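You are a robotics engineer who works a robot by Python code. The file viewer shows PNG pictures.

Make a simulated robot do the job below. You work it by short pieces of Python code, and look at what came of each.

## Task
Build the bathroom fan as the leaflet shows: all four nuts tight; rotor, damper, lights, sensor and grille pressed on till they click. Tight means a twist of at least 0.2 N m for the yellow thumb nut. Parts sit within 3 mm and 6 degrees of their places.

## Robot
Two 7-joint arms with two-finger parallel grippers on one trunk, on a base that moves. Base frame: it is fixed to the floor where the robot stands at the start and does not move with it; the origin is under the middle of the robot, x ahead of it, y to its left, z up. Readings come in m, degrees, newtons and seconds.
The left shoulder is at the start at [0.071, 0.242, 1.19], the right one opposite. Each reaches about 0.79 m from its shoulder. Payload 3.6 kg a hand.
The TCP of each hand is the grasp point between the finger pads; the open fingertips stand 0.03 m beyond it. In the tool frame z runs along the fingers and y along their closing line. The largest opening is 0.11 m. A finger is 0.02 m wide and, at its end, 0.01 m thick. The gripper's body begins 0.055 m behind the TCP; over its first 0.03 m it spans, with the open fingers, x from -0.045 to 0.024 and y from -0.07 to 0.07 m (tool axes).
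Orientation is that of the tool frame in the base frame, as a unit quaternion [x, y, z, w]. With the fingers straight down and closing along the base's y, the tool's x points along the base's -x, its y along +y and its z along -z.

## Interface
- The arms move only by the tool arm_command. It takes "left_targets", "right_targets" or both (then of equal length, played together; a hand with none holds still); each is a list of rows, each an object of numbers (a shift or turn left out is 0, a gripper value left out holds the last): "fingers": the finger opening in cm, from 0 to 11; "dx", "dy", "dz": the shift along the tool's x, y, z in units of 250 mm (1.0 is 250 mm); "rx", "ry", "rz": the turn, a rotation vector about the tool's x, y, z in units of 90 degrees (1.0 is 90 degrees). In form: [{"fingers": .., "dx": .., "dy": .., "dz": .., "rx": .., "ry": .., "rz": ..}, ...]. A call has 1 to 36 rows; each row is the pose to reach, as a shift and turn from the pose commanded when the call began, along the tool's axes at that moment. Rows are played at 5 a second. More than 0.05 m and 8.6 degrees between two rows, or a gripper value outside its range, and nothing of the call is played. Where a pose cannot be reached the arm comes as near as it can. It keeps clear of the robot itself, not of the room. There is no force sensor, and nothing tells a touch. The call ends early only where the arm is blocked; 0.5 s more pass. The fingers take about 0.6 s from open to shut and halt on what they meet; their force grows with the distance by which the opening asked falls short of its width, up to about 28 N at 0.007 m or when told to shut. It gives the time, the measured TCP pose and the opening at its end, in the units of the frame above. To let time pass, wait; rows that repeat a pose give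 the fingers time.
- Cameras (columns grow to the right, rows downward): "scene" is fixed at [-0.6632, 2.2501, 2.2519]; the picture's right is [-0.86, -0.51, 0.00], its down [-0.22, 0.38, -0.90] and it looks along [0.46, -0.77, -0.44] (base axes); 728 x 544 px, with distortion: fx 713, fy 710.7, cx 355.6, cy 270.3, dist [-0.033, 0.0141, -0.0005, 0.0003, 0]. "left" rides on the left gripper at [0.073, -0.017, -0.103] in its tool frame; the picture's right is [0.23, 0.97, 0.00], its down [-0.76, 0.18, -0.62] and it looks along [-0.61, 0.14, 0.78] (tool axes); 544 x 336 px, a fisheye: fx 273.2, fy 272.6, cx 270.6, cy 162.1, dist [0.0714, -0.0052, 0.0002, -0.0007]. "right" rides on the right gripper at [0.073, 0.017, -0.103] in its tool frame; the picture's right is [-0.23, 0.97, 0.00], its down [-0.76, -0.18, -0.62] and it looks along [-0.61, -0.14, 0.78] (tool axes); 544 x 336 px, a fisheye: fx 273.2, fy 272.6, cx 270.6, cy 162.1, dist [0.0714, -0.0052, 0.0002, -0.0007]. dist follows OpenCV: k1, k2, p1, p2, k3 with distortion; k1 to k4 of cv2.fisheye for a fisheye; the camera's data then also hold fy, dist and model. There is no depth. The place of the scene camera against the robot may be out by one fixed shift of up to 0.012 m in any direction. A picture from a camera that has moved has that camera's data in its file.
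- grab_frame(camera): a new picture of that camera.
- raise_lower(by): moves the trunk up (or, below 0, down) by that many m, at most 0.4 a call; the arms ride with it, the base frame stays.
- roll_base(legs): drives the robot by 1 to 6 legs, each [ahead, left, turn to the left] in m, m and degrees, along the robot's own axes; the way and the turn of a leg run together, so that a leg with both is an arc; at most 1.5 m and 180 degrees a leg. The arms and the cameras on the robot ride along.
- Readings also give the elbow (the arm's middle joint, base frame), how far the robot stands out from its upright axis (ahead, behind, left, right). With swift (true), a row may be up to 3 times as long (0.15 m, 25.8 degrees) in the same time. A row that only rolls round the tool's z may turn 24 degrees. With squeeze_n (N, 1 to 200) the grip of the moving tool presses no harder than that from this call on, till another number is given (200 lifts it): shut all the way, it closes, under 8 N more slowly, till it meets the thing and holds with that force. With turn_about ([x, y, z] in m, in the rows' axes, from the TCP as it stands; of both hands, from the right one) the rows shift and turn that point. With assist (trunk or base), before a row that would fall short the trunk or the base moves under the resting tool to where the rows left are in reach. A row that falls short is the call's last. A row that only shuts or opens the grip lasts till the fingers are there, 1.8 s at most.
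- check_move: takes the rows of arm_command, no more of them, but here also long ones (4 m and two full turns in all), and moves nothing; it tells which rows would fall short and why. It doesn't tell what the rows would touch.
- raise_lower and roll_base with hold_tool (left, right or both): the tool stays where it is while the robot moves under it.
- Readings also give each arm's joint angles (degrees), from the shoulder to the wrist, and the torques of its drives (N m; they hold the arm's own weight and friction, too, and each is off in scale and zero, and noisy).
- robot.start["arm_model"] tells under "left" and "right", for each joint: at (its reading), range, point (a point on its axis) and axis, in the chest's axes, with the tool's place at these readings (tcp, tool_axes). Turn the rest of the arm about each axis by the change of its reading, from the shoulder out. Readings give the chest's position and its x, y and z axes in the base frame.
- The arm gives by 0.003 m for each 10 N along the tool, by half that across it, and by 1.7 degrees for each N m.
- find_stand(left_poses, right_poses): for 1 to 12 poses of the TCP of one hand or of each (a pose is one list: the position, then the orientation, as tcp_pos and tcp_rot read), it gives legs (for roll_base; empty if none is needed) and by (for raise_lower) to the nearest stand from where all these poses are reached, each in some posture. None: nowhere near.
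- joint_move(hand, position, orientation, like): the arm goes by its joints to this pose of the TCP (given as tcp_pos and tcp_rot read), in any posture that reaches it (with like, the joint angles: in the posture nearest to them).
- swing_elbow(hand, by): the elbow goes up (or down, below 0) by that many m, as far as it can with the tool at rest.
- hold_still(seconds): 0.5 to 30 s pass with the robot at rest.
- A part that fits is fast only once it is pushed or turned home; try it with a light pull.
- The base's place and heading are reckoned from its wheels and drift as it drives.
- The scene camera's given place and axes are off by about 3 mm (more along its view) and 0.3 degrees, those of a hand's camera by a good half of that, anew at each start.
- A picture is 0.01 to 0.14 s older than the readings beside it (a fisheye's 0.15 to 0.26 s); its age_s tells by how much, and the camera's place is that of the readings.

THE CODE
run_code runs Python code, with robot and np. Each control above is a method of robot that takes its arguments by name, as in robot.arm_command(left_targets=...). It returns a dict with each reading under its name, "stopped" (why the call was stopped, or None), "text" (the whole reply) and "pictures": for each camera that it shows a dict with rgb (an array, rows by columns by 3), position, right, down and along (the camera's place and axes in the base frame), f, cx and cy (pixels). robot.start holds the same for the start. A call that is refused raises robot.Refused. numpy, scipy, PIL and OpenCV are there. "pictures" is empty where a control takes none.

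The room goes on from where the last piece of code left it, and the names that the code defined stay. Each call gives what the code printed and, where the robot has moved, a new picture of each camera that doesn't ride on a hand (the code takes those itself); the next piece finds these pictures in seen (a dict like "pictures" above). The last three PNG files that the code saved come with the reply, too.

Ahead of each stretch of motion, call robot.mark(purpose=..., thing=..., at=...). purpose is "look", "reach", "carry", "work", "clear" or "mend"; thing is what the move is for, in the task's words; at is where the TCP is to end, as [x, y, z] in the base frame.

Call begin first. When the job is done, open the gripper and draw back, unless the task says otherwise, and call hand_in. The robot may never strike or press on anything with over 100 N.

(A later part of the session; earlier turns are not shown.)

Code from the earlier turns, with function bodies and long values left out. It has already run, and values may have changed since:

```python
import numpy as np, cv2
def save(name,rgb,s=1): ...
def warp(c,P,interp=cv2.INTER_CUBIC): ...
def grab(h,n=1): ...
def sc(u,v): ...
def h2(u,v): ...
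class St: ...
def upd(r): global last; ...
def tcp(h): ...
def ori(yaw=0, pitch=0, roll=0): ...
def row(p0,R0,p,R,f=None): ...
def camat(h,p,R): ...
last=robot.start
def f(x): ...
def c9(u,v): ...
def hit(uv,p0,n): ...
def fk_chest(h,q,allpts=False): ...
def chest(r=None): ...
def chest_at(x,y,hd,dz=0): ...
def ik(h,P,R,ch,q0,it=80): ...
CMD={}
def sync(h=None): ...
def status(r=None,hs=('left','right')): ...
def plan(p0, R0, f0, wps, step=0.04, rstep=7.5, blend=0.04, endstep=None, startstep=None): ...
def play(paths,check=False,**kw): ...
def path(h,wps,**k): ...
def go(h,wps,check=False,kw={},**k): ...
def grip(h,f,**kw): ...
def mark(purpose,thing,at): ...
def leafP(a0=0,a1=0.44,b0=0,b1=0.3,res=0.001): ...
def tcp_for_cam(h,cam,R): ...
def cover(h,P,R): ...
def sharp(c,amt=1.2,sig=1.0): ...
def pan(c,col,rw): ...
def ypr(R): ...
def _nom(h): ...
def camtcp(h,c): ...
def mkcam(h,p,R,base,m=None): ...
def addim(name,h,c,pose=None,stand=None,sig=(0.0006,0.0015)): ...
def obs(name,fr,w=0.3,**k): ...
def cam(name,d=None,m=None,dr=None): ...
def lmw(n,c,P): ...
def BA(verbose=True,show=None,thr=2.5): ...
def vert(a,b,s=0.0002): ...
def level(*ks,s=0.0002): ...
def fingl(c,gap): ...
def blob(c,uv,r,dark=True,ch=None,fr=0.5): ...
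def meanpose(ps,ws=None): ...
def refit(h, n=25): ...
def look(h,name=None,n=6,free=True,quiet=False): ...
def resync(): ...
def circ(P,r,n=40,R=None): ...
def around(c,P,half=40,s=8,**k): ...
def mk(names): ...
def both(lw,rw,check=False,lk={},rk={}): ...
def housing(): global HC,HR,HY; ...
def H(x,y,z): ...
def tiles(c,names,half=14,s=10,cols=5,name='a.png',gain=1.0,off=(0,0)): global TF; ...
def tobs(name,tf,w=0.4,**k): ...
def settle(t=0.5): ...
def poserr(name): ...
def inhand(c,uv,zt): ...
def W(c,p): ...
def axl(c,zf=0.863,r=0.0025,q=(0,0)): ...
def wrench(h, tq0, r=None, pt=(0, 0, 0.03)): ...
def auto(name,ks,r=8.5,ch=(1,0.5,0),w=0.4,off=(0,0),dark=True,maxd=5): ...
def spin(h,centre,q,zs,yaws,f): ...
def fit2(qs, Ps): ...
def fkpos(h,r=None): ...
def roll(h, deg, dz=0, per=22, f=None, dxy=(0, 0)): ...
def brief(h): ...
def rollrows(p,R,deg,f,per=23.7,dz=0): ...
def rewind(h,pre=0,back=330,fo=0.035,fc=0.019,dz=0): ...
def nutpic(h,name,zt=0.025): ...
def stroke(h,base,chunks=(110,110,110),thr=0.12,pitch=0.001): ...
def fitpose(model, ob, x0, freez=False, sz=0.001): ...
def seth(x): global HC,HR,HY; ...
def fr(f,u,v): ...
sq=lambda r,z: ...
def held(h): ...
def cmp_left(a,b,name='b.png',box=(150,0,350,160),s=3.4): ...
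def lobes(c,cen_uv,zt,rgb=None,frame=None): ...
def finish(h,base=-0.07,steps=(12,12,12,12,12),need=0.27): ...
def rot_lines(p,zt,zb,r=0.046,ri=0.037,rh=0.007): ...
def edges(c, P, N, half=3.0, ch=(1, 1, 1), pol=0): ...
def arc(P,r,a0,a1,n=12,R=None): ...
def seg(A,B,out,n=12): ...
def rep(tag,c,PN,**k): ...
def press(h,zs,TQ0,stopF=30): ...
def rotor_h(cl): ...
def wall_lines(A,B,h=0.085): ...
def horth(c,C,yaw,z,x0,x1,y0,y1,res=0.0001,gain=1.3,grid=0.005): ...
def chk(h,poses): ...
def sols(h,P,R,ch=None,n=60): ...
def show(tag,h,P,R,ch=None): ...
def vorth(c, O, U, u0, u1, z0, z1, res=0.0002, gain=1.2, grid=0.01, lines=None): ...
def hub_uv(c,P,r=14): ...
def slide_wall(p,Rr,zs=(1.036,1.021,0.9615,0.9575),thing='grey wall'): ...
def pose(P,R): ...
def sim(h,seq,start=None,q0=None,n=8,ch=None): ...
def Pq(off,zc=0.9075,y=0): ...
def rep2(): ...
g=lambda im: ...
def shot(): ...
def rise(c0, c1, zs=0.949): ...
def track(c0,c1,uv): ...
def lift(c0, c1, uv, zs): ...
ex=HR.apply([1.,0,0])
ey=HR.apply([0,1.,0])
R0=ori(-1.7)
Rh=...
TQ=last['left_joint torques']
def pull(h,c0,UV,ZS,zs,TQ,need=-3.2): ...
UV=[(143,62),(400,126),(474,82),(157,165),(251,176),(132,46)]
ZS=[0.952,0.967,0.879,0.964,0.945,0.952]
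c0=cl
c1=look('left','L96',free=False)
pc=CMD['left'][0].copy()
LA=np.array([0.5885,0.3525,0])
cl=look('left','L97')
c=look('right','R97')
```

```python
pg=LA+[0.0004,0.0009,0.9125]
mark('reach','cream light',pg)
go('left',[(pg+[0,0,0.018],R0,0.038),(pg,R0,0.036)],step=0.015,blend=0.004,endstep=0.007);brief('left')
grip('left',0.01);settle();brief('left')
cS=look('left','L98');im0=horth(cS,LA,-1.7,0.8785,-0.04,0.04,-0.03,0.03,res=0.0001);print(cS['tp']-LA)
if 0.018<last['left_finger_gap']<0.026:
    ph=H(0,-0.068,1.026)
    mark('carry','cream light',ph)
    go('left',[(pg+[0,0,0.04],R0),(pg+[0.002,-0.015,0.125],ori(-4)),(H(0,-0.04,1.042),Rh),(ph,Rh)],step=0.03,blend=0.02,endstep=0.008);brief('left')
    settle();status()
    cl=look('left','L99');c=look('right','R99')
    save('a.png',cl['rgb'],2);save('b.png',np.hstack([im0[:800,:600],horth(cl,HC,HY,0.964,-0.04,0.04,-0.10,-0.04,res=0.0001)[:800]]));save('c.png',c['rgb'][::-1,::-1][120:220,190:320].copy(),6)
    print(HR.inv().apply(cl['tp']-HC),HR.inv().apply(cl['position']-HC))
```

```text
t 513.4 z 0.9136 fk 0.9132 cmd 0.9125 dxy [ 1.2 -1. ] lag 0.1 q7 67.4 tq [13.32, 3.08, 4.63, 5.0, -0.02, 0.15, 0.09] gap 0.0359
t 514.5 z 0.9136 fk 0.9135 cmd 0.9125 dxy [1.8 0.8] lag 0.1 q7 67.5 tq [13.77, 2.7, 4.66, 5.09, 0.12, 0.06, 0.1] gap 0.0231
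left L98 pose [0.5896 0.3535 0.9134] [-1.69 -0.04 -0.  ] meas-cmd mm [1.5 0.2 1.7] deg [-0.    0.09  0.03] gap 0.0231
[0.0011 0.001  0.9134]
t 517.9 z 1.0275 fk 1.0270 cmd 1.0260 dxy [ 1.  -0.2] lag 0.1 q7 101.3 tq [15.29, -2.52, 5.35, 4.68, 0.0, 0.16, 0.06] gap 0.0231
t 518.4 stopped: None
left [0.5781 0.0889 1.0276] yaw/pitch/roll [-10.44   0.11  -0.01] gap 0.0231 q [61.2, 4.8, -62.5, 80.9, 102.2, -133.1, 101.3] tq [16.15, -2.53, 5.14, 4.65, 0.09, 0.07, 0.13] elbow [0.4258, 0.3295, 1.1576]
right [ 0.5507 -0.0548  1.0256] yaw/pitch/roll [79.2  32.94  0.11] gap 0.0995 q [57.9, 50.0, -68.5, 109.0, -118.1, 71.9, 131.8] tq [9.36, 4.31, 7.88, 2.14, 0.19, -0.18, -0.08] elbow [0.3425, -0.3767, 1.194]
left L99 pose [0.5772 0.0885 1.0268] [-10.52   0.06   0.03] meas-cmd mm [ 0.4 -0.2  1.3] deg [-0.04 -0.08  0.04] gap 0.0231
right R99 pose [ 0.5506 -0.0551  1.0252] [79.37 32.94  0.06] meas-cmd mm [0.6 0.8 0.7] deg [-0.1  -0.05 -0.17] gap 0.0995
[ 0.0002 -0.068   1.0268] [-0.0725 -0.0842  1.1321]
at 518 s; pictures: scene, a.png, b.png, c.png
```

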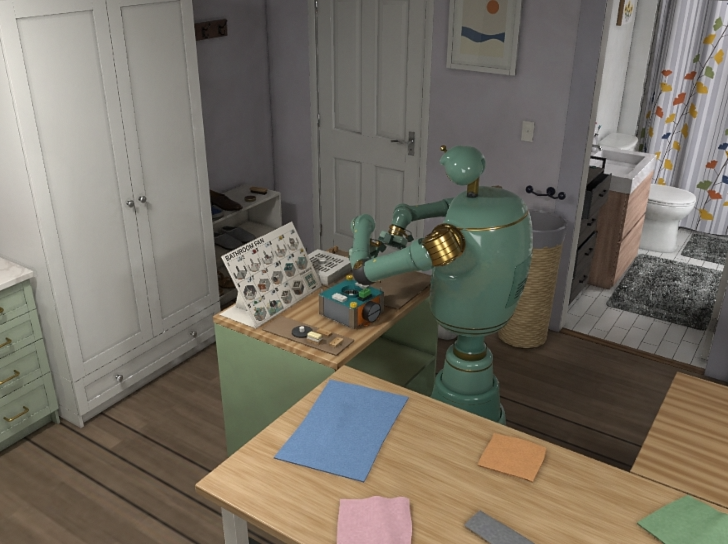

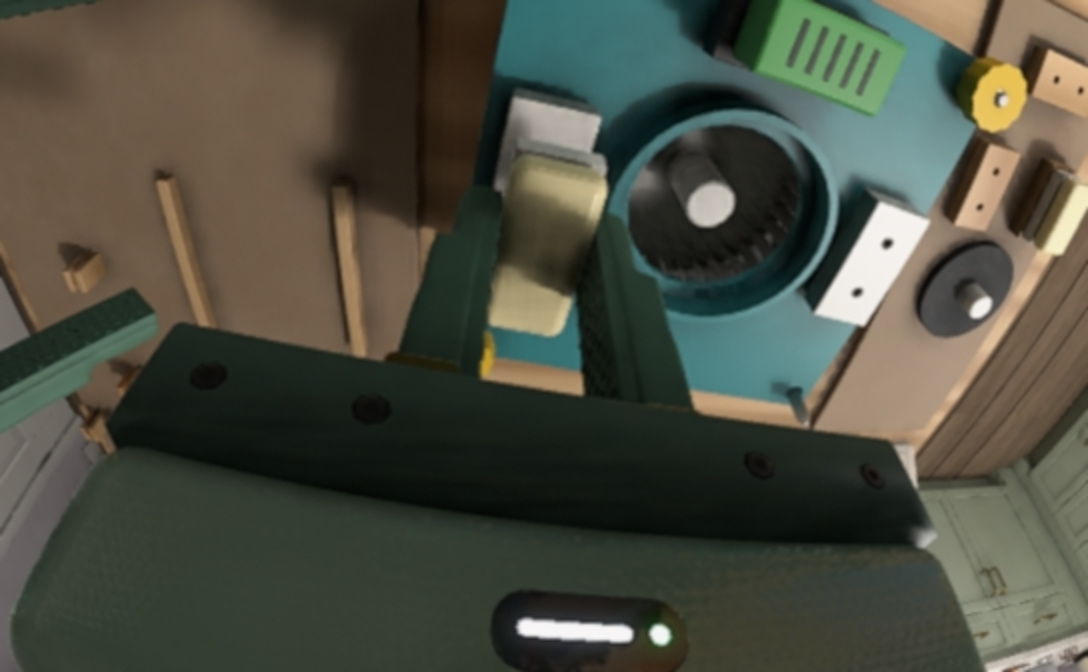

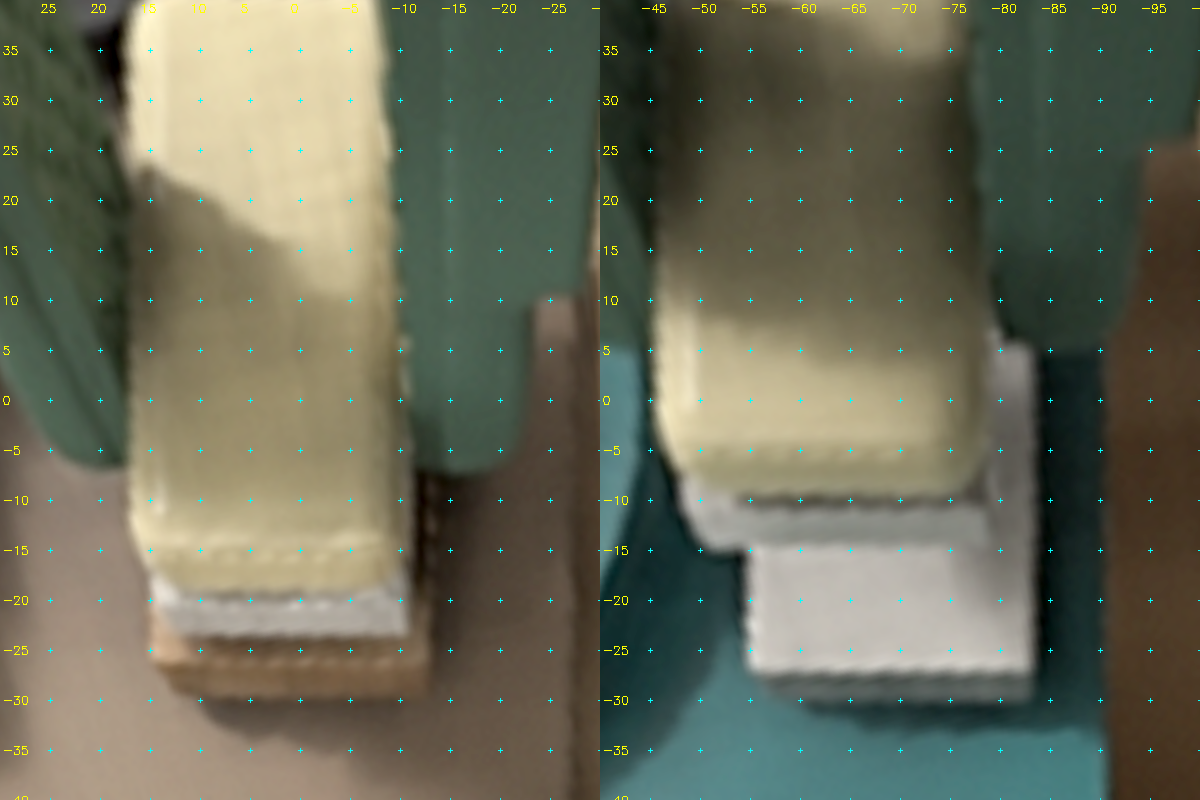

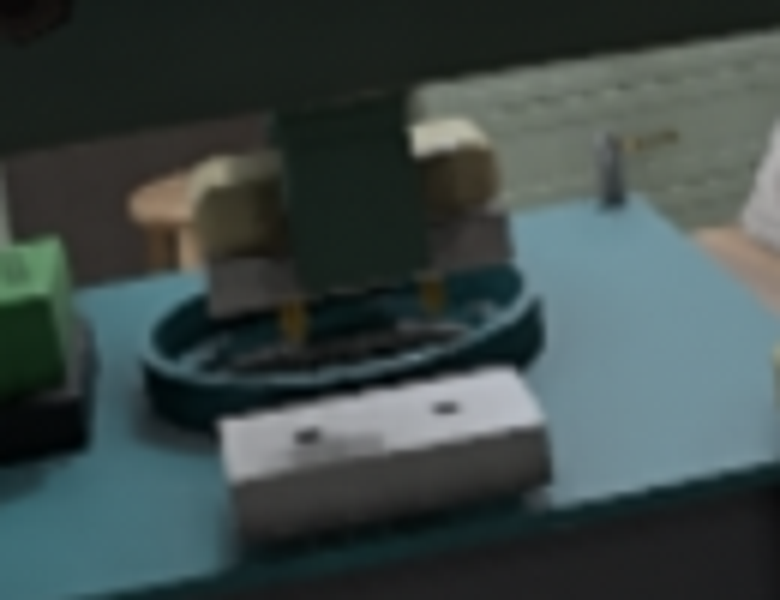

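```python
p=CMD['left'][0]+0.0003*ex-0.0007*ey
go('left',[(np.r_[p[:2],1.011],Rh)],step=0.008,endstep=0.004);brief('left');settle()
TQ=last['left_joint torques']
cl=look('left','L100');c=look('right','R100')
save('b.png',horth(cl,HC,HY,0.964,-0.04,0.02,-0.10,-0.04,res=0.0001));save('c.png',vorth(c,H(0,-0.069,0),ex,-0.04,0.04,0.95,1.005,res=0.0001,grid=0.005,gain=1.8))
print(HR.inv().apply(cl['tp']-HC),HR.inv().apply(cl['position']-HC))
```

```text
t 519.4 z 1.0124 fk 1.0122 cmd 1.0110 dxy [0.6 0.5] lag 0.1 q7 98.5 tq [14.88, -2.75, 5.25, 4.82, -0.01, 0.13, 0.12] gap 0.0231
left L100 pose [0.5772 0.0881 1.0116] [-10.5    0.06   0.01] meas-cmd mm [0.1 0.4 1. ] deg [-0.02 -0.1   0.08] gap 0.0231
right R100 pose [ 0.5506 -0.0551  1.0253] [79.37 32.94  0.06] meas-cmd mm [0.7 0.8 0.7] deg [-0.1  -0.04 -0.17] gap 0.0995
[ 0.0003 -0.0685  1.0116] [-0.0725 -0.0847  1.1169]
at 520 s; pictures: scene, b.png, c.png
```

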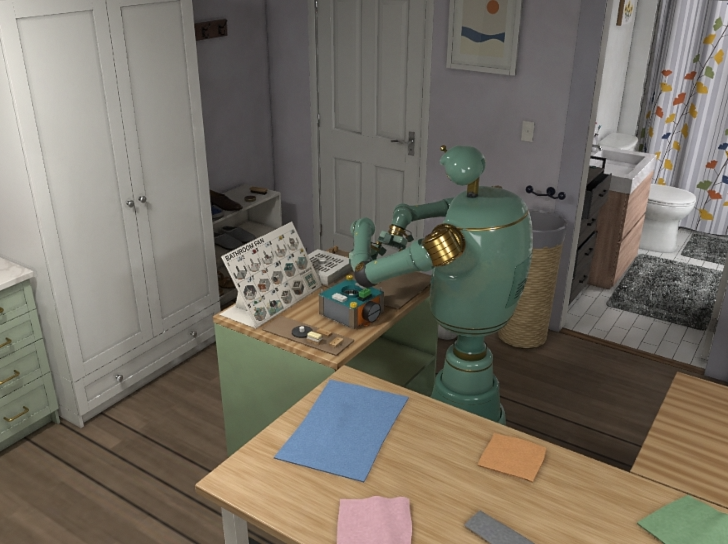

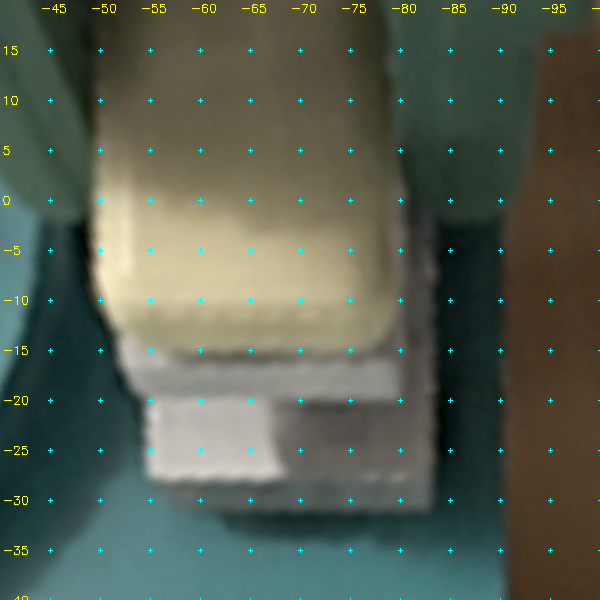

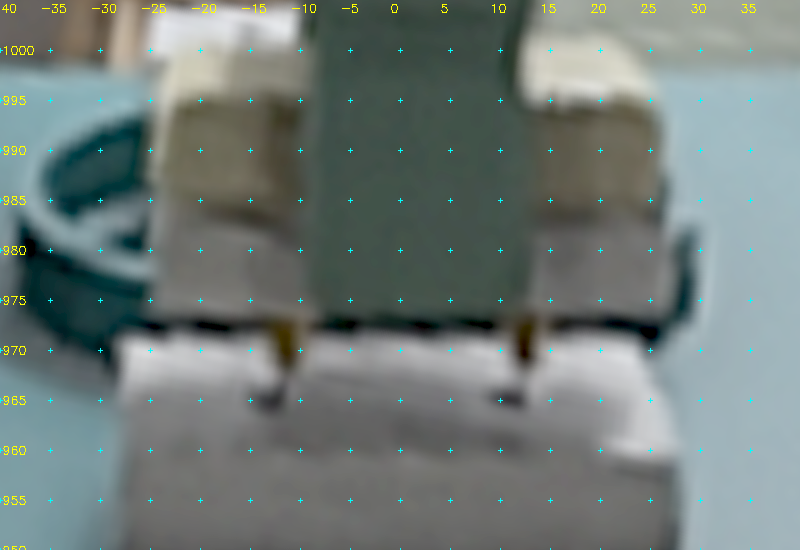

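```python
p=CMD['left'][0]-0.0013*ex-0.0005*ey
mark('work','cream light',np.r_[p[:2],0.999])
go('left',[(np.r_[p[:2],1.0095],Rh),(np.r_[p[:2],1.002],Rh)],step=0.003,blend=0.0005);brief('left');F=wrench('left',TQ);print(F)
if F[2]<5 and last['left_tcp_pos'][2]<1.0055:
    press('left',(0.997,0.994),TQ,stopF=10)
settle()
cl=look('left','L101',free=False);c=look('right','R101')
print(wrench('left',TQ))
save('a.png',cl['rgb'],2);save('c.png',vorth(c,H(0,-0.069,0),ex,-0.04,0.04,0.95,1.005,res=0.0001,grid=0.005,gain=1.8))
```

```text
t 521.1 z 1.0057 fk 1.0054 cmd 1.0020 dxy [0.7 0.3] lag 0.1 q7 98.0 tq [12.53, -2.82, 3.81, 3.91, 0.26, 0.52, 0.04] gap 0.0231
[-0.6707  2.7589  7.3681]
left L101 pose [0.5763 0.0876 1.0055] [-10.44   0.16  -0.12] meas-cmd mm [0.5 0.  3.5] deg [ 0.09 -0.18  0.11] gap 0.0231
right R101 pose [ 0.5505 -0.055   1.0253] [79.44 32.91  0.07] meas-cmd mm [0.4 1.  0.8] deg [-0.15 -0.04 -0.04] gap 0.0995
[0.3854 2.1113 5.5   ]
at 522 s; pictures: scene, a.png, c.png
```

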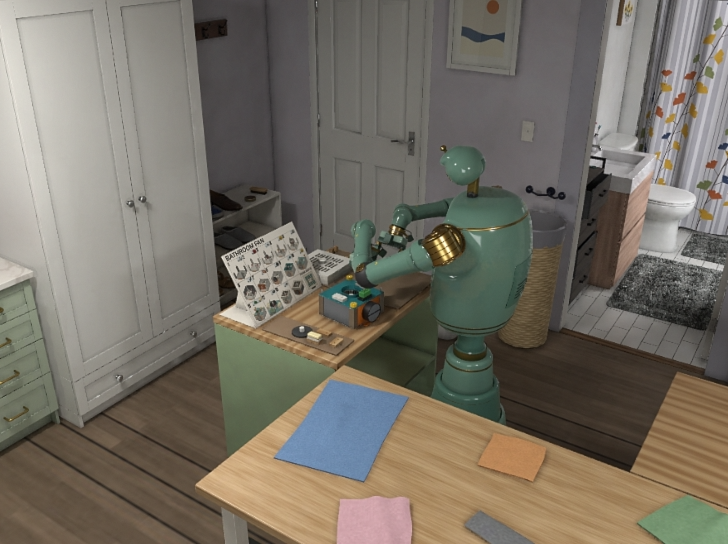

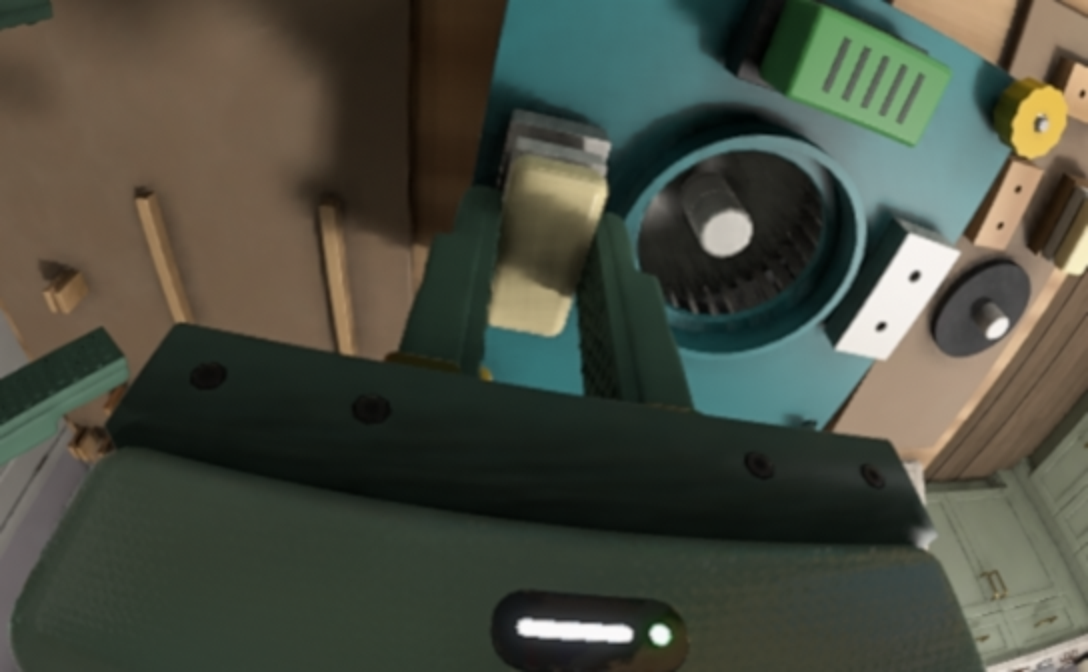

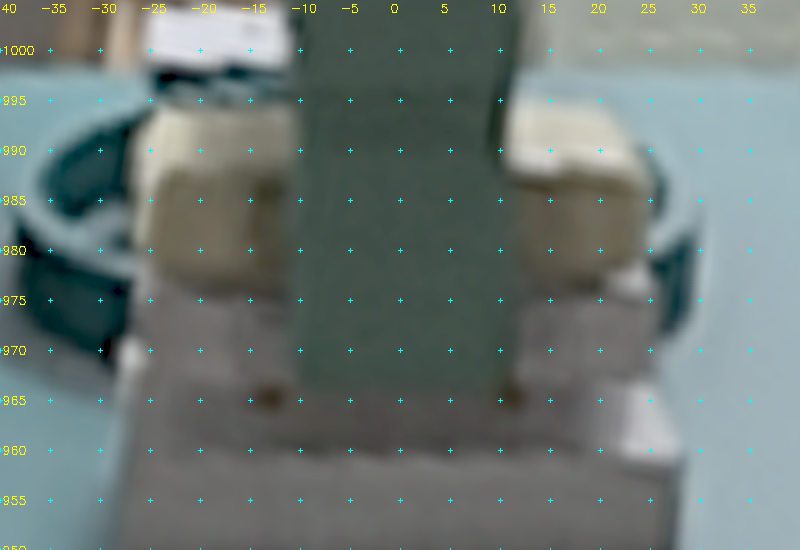

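```python
save('b.png',np.hstack([horth(cam(k),HC,HY,0.964,-0.04,0.0,-0.095,-0.045,res=0.00008,gain=1.6) for k in ('L100','L101')]))
print(HR.inv().apply(cl['tp']-HC),HR.inv().apply(cl['position']-HC))
```

```text
[-0.0005 -0.0691  1.0055] [-0.0734 -0.0856  1.1106]
at 522 s; pictures: b.png
```

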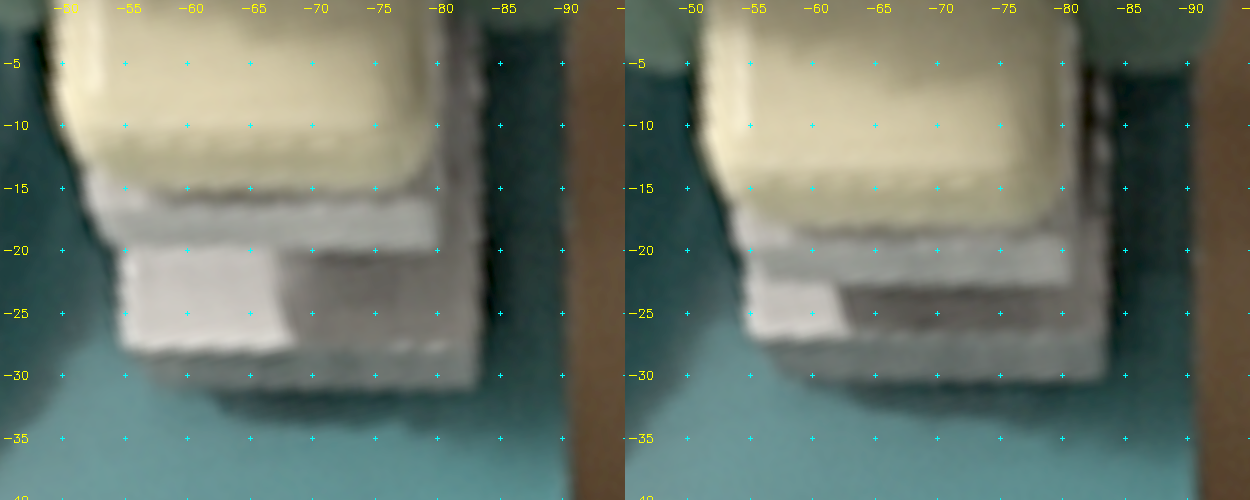

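```python
p=CMD['left'][0]+0.0007*ey+0.0002*ex
play({'left':[(np.r_[p[:2],1.003],ori(HY+1.0),0.01),(np.r_[p[:2],1.002],ori(HY-1.0),0.01),(np.r_[p[:2],1.0015],Rh,0.01)]});brief('left');F=wrench('left',TQ);print(F)
```

```text
t 522.5 z 1.0034 fk 1.0046 cmd 1.0015 dxy [ 2.1 -0.7] lag -0.0 q7 97.6 tq [12.72, -1.77, 3.36, 3.49, 0.15, -0.07, -0.01] gap 0.0231
[ 0.753 -0.887  6.232]
at 523 s; pictures: scene
```

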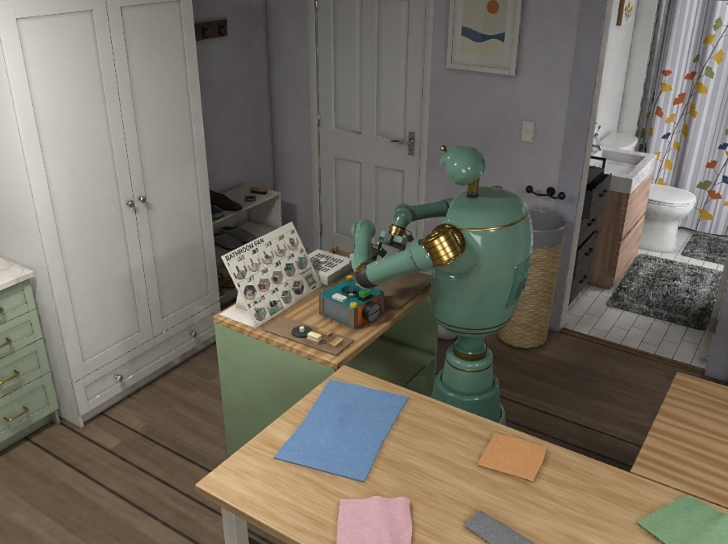

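```python
settle()
c0=cam('L101');cl=look('left','L102',free=False);c=look('right','R102')
UV=[(521,62),(457,137),(440,163),(362,115),(73,97),(165,103)];ZS=[0.967,0.964,0.964,0.945,0.877,0.877]
print(lift(c0,cl,UV,ZS),wrench('left',TQ))
save('b.png',np.hstack([horth(cam(k),HC,HY,0.964,-0.04,0.0,-0.095,-0.045,res=0.00008,gain=1.6) for k in ('L101','L102')]))
save('c.png',np.hstack([vorth(cam(k),H(0,-0.069,0),ex,-0.035,0.035,0.95,1.005,res=0.0001,grid=0.005,gain=1.8) for k in ('R101','R102')]))
```

```text
left L102 pose [0.5775 0.0874 1.0039] [-10.59   0.31  -0.14] meas-cmd mm [ 1.4 -0.9  2.4] deg [ 0.08 -0.33 -0.04] gap 0.0231
right R102 pose [ 0.5504 -0.0551  1.0254] [79.45 32.91  0.07] meas-cmd mm [0.2 0.7 0.9] deg [-0.14 -0.04 -0.04] gap 0.0995
(array([ 0.05, -0.13, -0.53]), 0.15) [-0.0771 -0.596   6.9225]
at 523 s; pictures: scene, b.png, c.png
```

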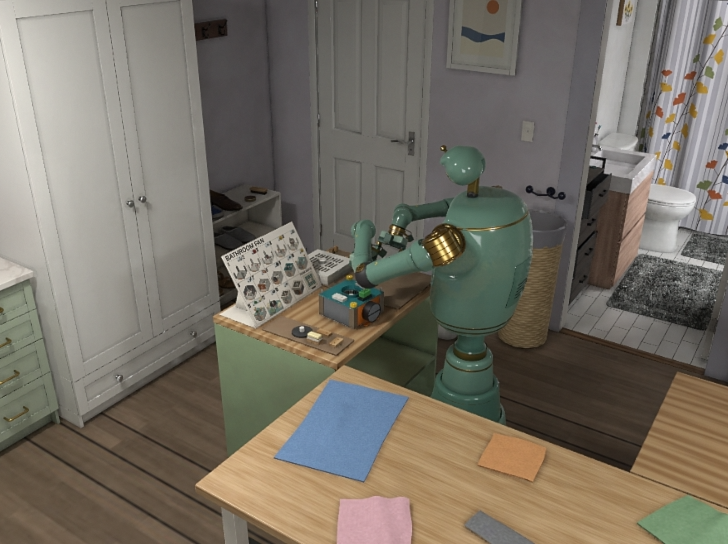

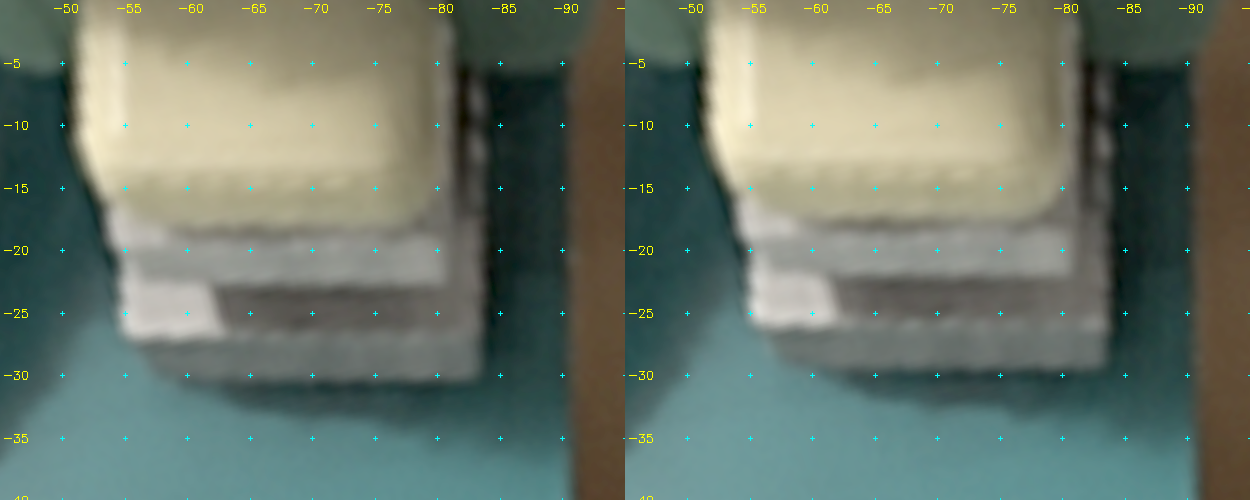

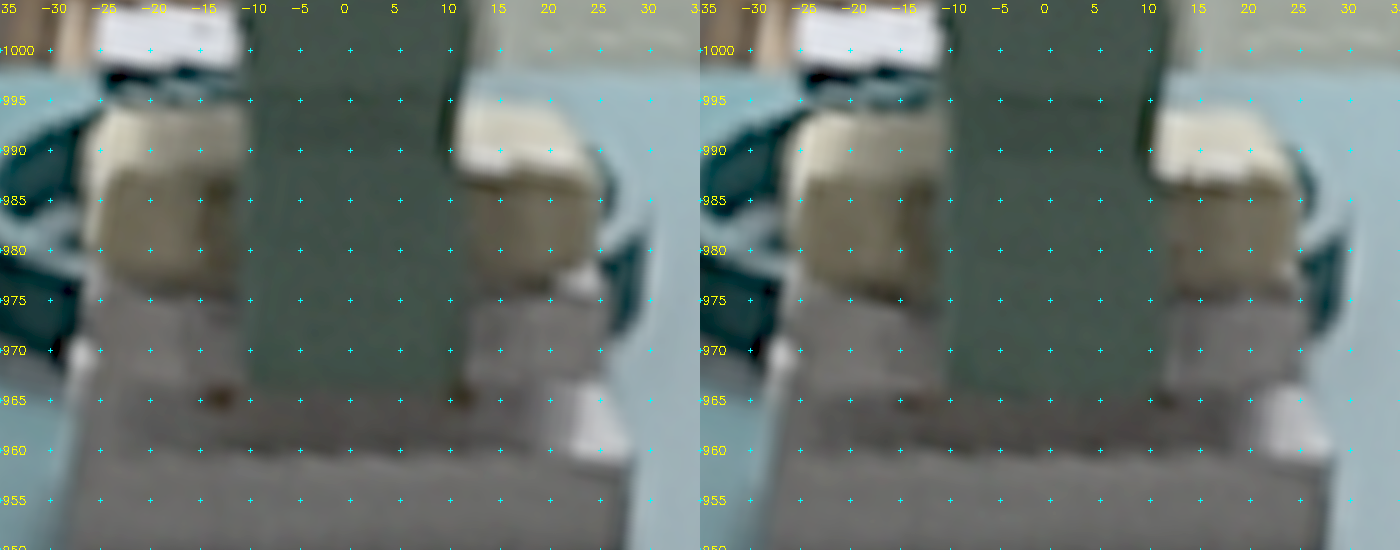

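```python
press('left',(0.9975,0.994),TQ,stopF=13)
settle()
cl=look('left','L103',free=False);c=look('right','R103')
print(lift(c0,cl,UV,ZS),wrench('left',TQ))
save('b.png',np.hstack([horth(cam(k),HC,HY,0.964,-0.04,0.0,-0.095,-0.045,res=0.00008,gain=1.6) for k in ('L102','L103')]))
save('c.png',np.hstack([vorth(cam(k),H(0,-0.081,0),ex,-0.035,0.035,0.95,1.005,res=0.0001,grid=0.005,gain=1.8) for k in ('R102','R103')]))
```

```text
cmd 0.9975 z 1.0003 fk 1.0010 F [0.2 2.6 8.9] gap 0.0231
cmd 0.9940 z 0.9988 fk 0.9998 F [-0.1  2.8 10.4] gap 0.0231
left L103 pose [0.5761 0.0879 0.9993] [-10.49   0.12  -0.11] meas-cmd mm [ 0.  -0.4  5.3] deg [ 0.09 -0.13  0.06] gap 0.0231
right R103 pose [ 0.5503 -0.0549  1.0253] [79.41 32.92  0.06] meas-cmd mm [-0.   1.   0.7] deg [-0.1  -0.02 -0.1 ] gap 0.0995
(array([ 0.25, -0.28, -5.56]), 0.31) [-0.2539  2.8289 10.0612]
at 525 s; pictures: scene, b.png, c.png
```

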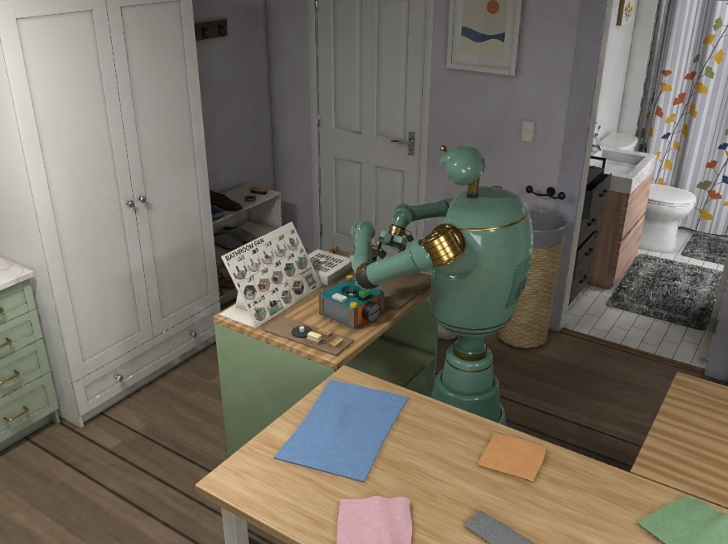

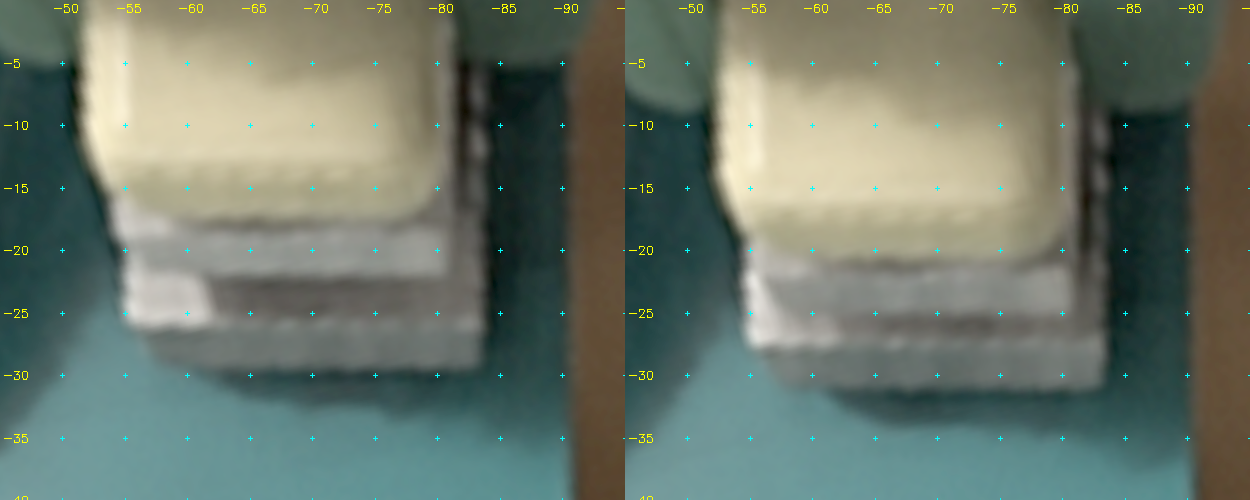

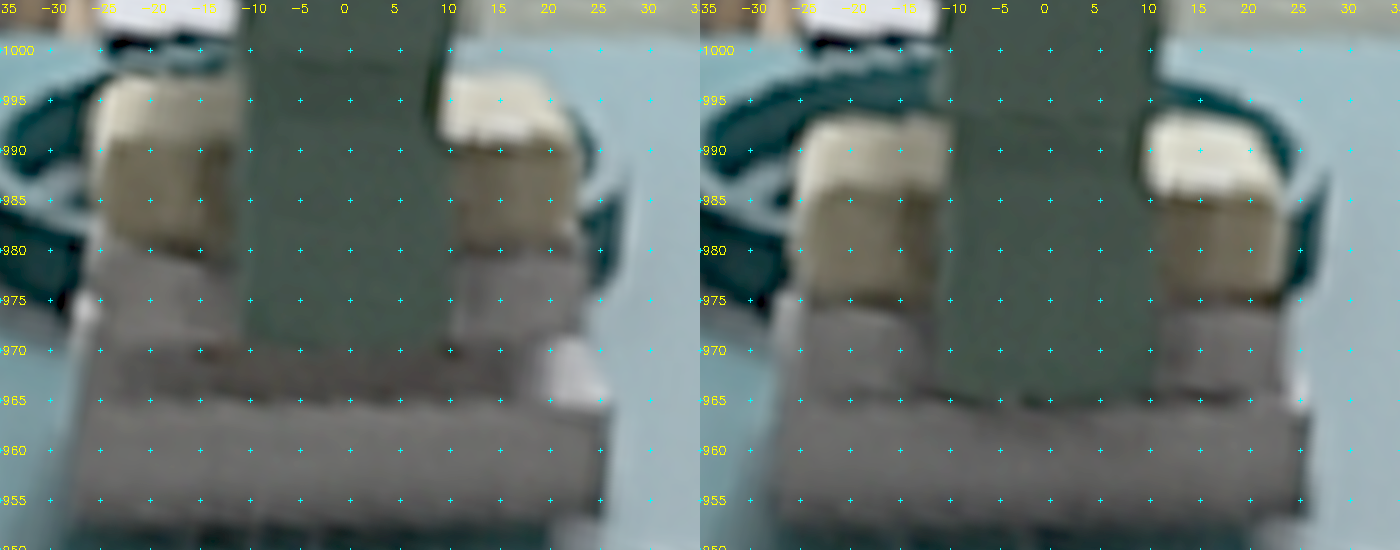

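```python
press('left',(0.9918,),TQ,stopF=30);settle();brief('left');print('free',TQ)
cl=look('left','L104',free=False);print(lift(c0,cl,UV,ZS))
```

```text
cmd 0.9918 z 0.9987 fk 0.9987 F [-1.7  2.6 15.7] gap 0.0231
t 525.9 z 0.9987 fk 0.9989 cmd 0.9918 dxy [ 0.  -0.5] lag -0.0 q7 96.4 tq [10.28, -1.78, 1.84, 2.04, -0.11, 0.43, 0.1] gap 0.0231
free [15.83, -2.56, 5.19, 4.5, 0.11, 0.06, 0.12]
left L104 pose [0.5768 0.0879 0.9991] [-10.56   0.01  -0.01] meas-cmd mm [ 0.7 -0.4  7.3] deg [ 0.01 -0.01 -0.01] gap 0.0231
(array([ 0.2 ,  0.33, -5.77]), 0.45)
at 526 s; pictures: scene
```

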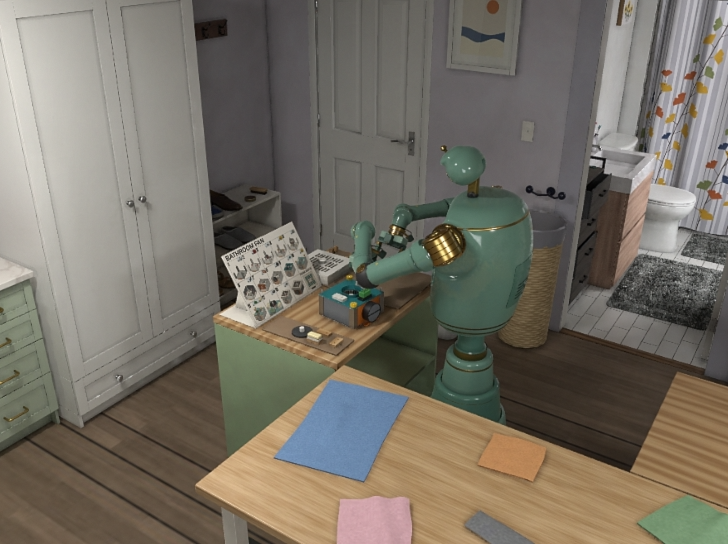

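```python
c0=cl
UV=[(525,66),(461,142),(443,168),(365,119),(68,99),(163,107)]
ok=pull('left',c0,UV,ZS,(0.9988,0.9998,1.0006,1.0013),TQ,need=-3.0);print(ok)
if ok:
    mark('clear','cream light',CMD['left'][0]+[0,0,0.04])
    grip('left',0.036);settle()
    c1=look('left','L105',free=False);print('after',lift(c0,c1,UV,ZS),wrench('left',TQ),last['left_tcp_pos'])
    c=look('right','R105')
    save('c.png',vorth(c,H(0,-0.081,0),ex,-0.035,0.035,0.95,1.005,res=0.0001,grid=0.005,gain=1.8))
```

```text
cmd 0.9988 F [-1.6  0.3  0.7] [-0.4 -1.2 -0.6] z 0.9987 rise (array([-0.08,  0.11, -0.05]), 0.1)
cmd 0.9998 F [ 0.1 -1.6 -1.5] [-0.  -1.9 -1. ] z 0.9987 rise (array([-0.11,  0.32, -0.11]), 0.09)
cmd 1.0006 F [ 1.4 -3.2 -5.7] [-0.2 -2.4 -3.4] z 0.9987 rise (array([-0.12,  0.35, -0.09]), 0.08)
True
left L105 pose [0.5763 0.0897 1.0012] [-10.49  -0.17   0.14] meas-cmd mm [0.2 1.4 0.6] deg [-0.11  0.19  0.06] gap 0.0359
after (array([-0.3 ,  1.58,  1.46]), 0.8) [-0.3942  0.442   1.074 ] [0.5767, 0.0899, 1.001]
right R105 pose [ 0.5506 -0.055   1.0247] [79.34 32.9   0.05] meas-cmd mm [ 0.6  0.9 -0.4] deg [-0.12  0.01 -0.19] gap 0.0995
at 530 s; pictures: scene, c.png
```

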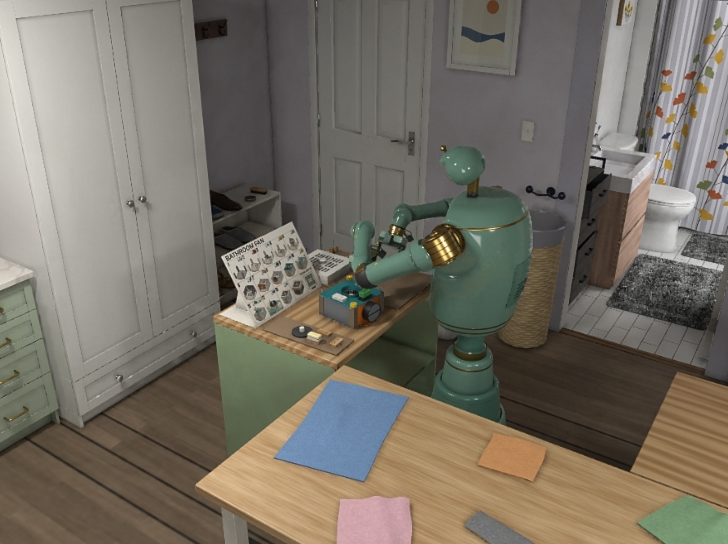

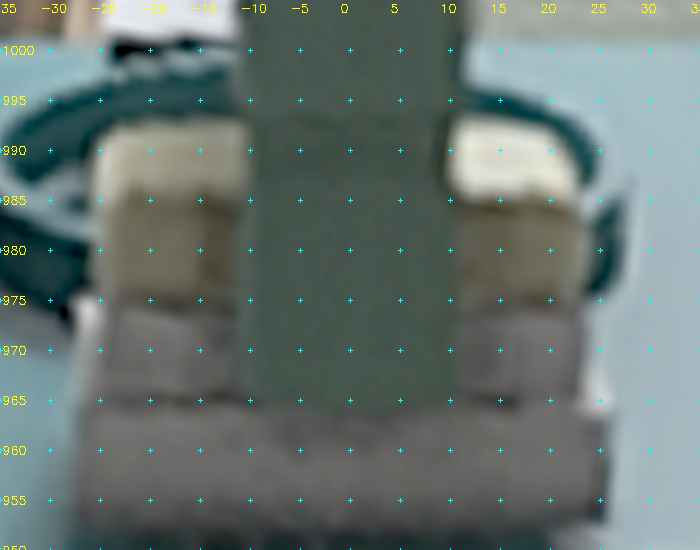

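```python
pc=CMD['left'][0].copy()
LB=np.array([0.591,0.4122,0])
mark('reach','cream light',LB+[0,0,0.945])
go('left',[(pc+[0,0,0.04],Rh,0.036),(np.array([0.59,0.36,1.035]),R0,0.04),(LB+[0,0,0.985],R0,0.04),(LB+[0,0,0.945],R0,0.04)],step=0.035,blend=0.02,endstep=0.01);brief('left')
settle()
cl=look('left','L106')
save('b.png',horth(cl,LB,-1.7,0.8995,-0.04,0.04,-0.03,0.03,res=0.00012))
print(cl['tp']-LB,cl['position']-LB)
```

```text
t 533.0 z 0.9428 fk 0.9430 cmd 0.9450 dxy [ 1.3 -1.7] lag -0.1 q7 63.1 tq [13.47, 5.37, 4.97, 4.56, -0.02, 0.12, 0.06] gap 0.0392
left L106 pose [0.5916 0.4114 0.9447] [-1.77  0.05 -0.04] meas-cmd mm [ 1.1 -1.5 -0.5] deg [ 0.07 -0.09 -0.13] gap 0.0392
[ 0.0006 -0.0008  0.9447] [-0.0726 -0.0148  1.05  ]
at 533 s; pictures: scene, b.png
```

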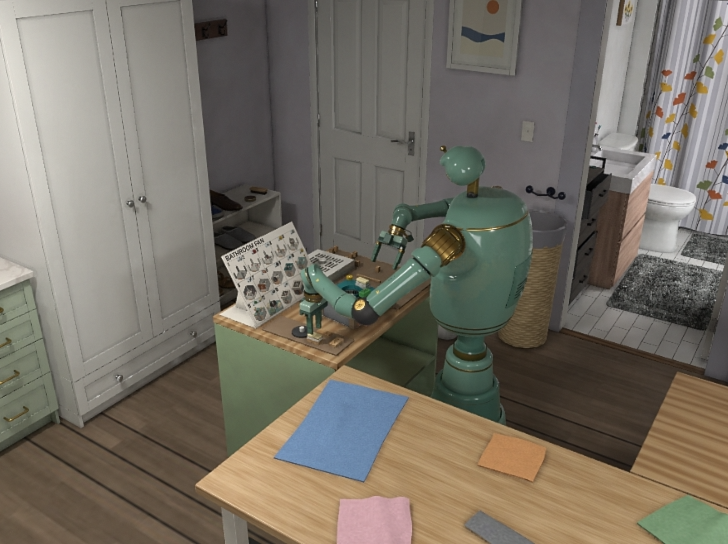

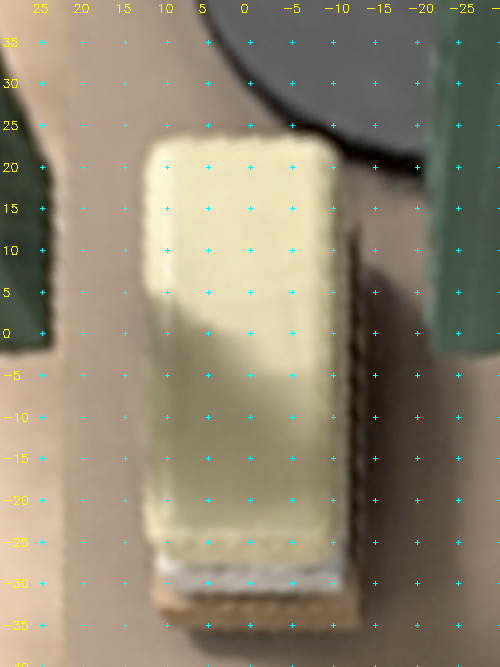

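```python
pg=LB+[-0.0008,0.001,0.9135]
mark('reach','cream light',pg)
go('left',[(pg+[0,0,0.016],R0,0.038),(pg,R0,0.036)],step=0.015,blend=0.004,endstep=0.007);brief('left')
grip('left',0.01);settle();brief('left')
cS=look('left','L107');im0=horth(cS,LB,-1.7,0.8785,-0.04,0.02,-0.03,0.03,res=0.0001);print(cS['tp']-LB)
if 0.018<last['left_finger_gap']<0.026:
    ph=H(-0.0005,0.0675,1.016)
    mark('carry','cream light',ph)
    go('left',[(pg+[0,0,0.04],R0),(pg+[0.002,-0.04,0.118],ori(-4)),(H(0,0.085,1.034),Rh),(ph,Rh)],step=0.03,blend=0.018,endstep=0.007);brief('left')
    settle();status()
    cl=look('left','L108');c=look('right','R108')
    save('a.png',cl['rgb'],2);save('b.png',np.hstack([im0[:600,:600],horth(cl,HC,HY,0.964,-0.04,0.02,0.04,0.10,res=0.0001)[:600,:600]]));save('c.png',vorth(c,H(0,0.068,0),ex,-0.04,0.04,0.95,1.005,res=0.0001,grid=0.005,gain=1.8))
    print(HR.inv().apply(cl['tp']-HC),HR.inv().apply(cl['position']-HC))
```

```text
t 534.7 z 0.9127 fk 0.9135 cmd 0.9135 dxy [ 1.8 -1.6] lag -0.1 q7 58.2 tq [14.07, 4.44, 4.75, 4.55, 0.04, 0.17, 0.03] gap 0.0363
t 535.7 z 0.9135 fk 0.9143 cmd 0.9135 dxy [ 2.  -0.7] lag -0.1 q7 58.3 tq [13.07, 4.5, 4.67, 5.09, 0.09, 0.09, 0.06] gap 0.0236
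left L107 pose [0.5908 0.4128 0.9137] [-1.79 -0.02 -0.01] meas-cmd mm [ 1.3 -0.8  0.4] deg [ 0.02  0.05 -0.18] gap 0.0236
[-0.0002  0.0006  0.9137]
t 538.5 z 1.0182 fk 1.0187 cmd 1.0160 dxy [0.9 1.2] lag 0.1 q7 89.5 tq [15.2, 0.55, 5.38, 4.36, 0.07, 0.13, 0.07] gap 0.0236
t 539.0 stopped: None
left [0.6022 0.2235 1.0182] yaw/pitch/roll [-10.44  -0.11   0.01] gap 0.0236 q [56.5, 22.3, -54.2, 88.6, 104.1, -134.0, 89.5] tq [15.75, 0.46, 5.34, 4.39, 0.12, 0.06, 0.12] elbow [0.4008, 0.4263, 1.1464]
right [ 0.5505 -0.054   1.0243] yaw/pitch/roll [79.2  32.94  0.11] gap 0.0995 q [57.9, 50.0, -68.5, 109.1, -118.1, 71.9, 131.9] tq [9.31, 4.06, 7.87, 2.0, 0.2, -0.18, -0.1] elbow [0.3455, -0.3761, 1.1947]
left L108 pose [0.6014 0.2228 1.0175] [-10.48  -0.05   0.01] meas-cmd mm [0.1 1.5 2.8] deg [0.01 0.11 0.12] gap 0.0236
right R108 pose [ 0.5507 -0.0549  1.0247] [79.32 32.92  0.06] meas-cmd mm [ 0.5  0.8 -0.3] deg [-0.07 -0.02 -0.23] gap 0.0995
[-0.0006  0.0684  1.0175] [-0.0731  0.0521  1.1229]
at 539 s; pictures: scene, a.png, b.png, c.png
```

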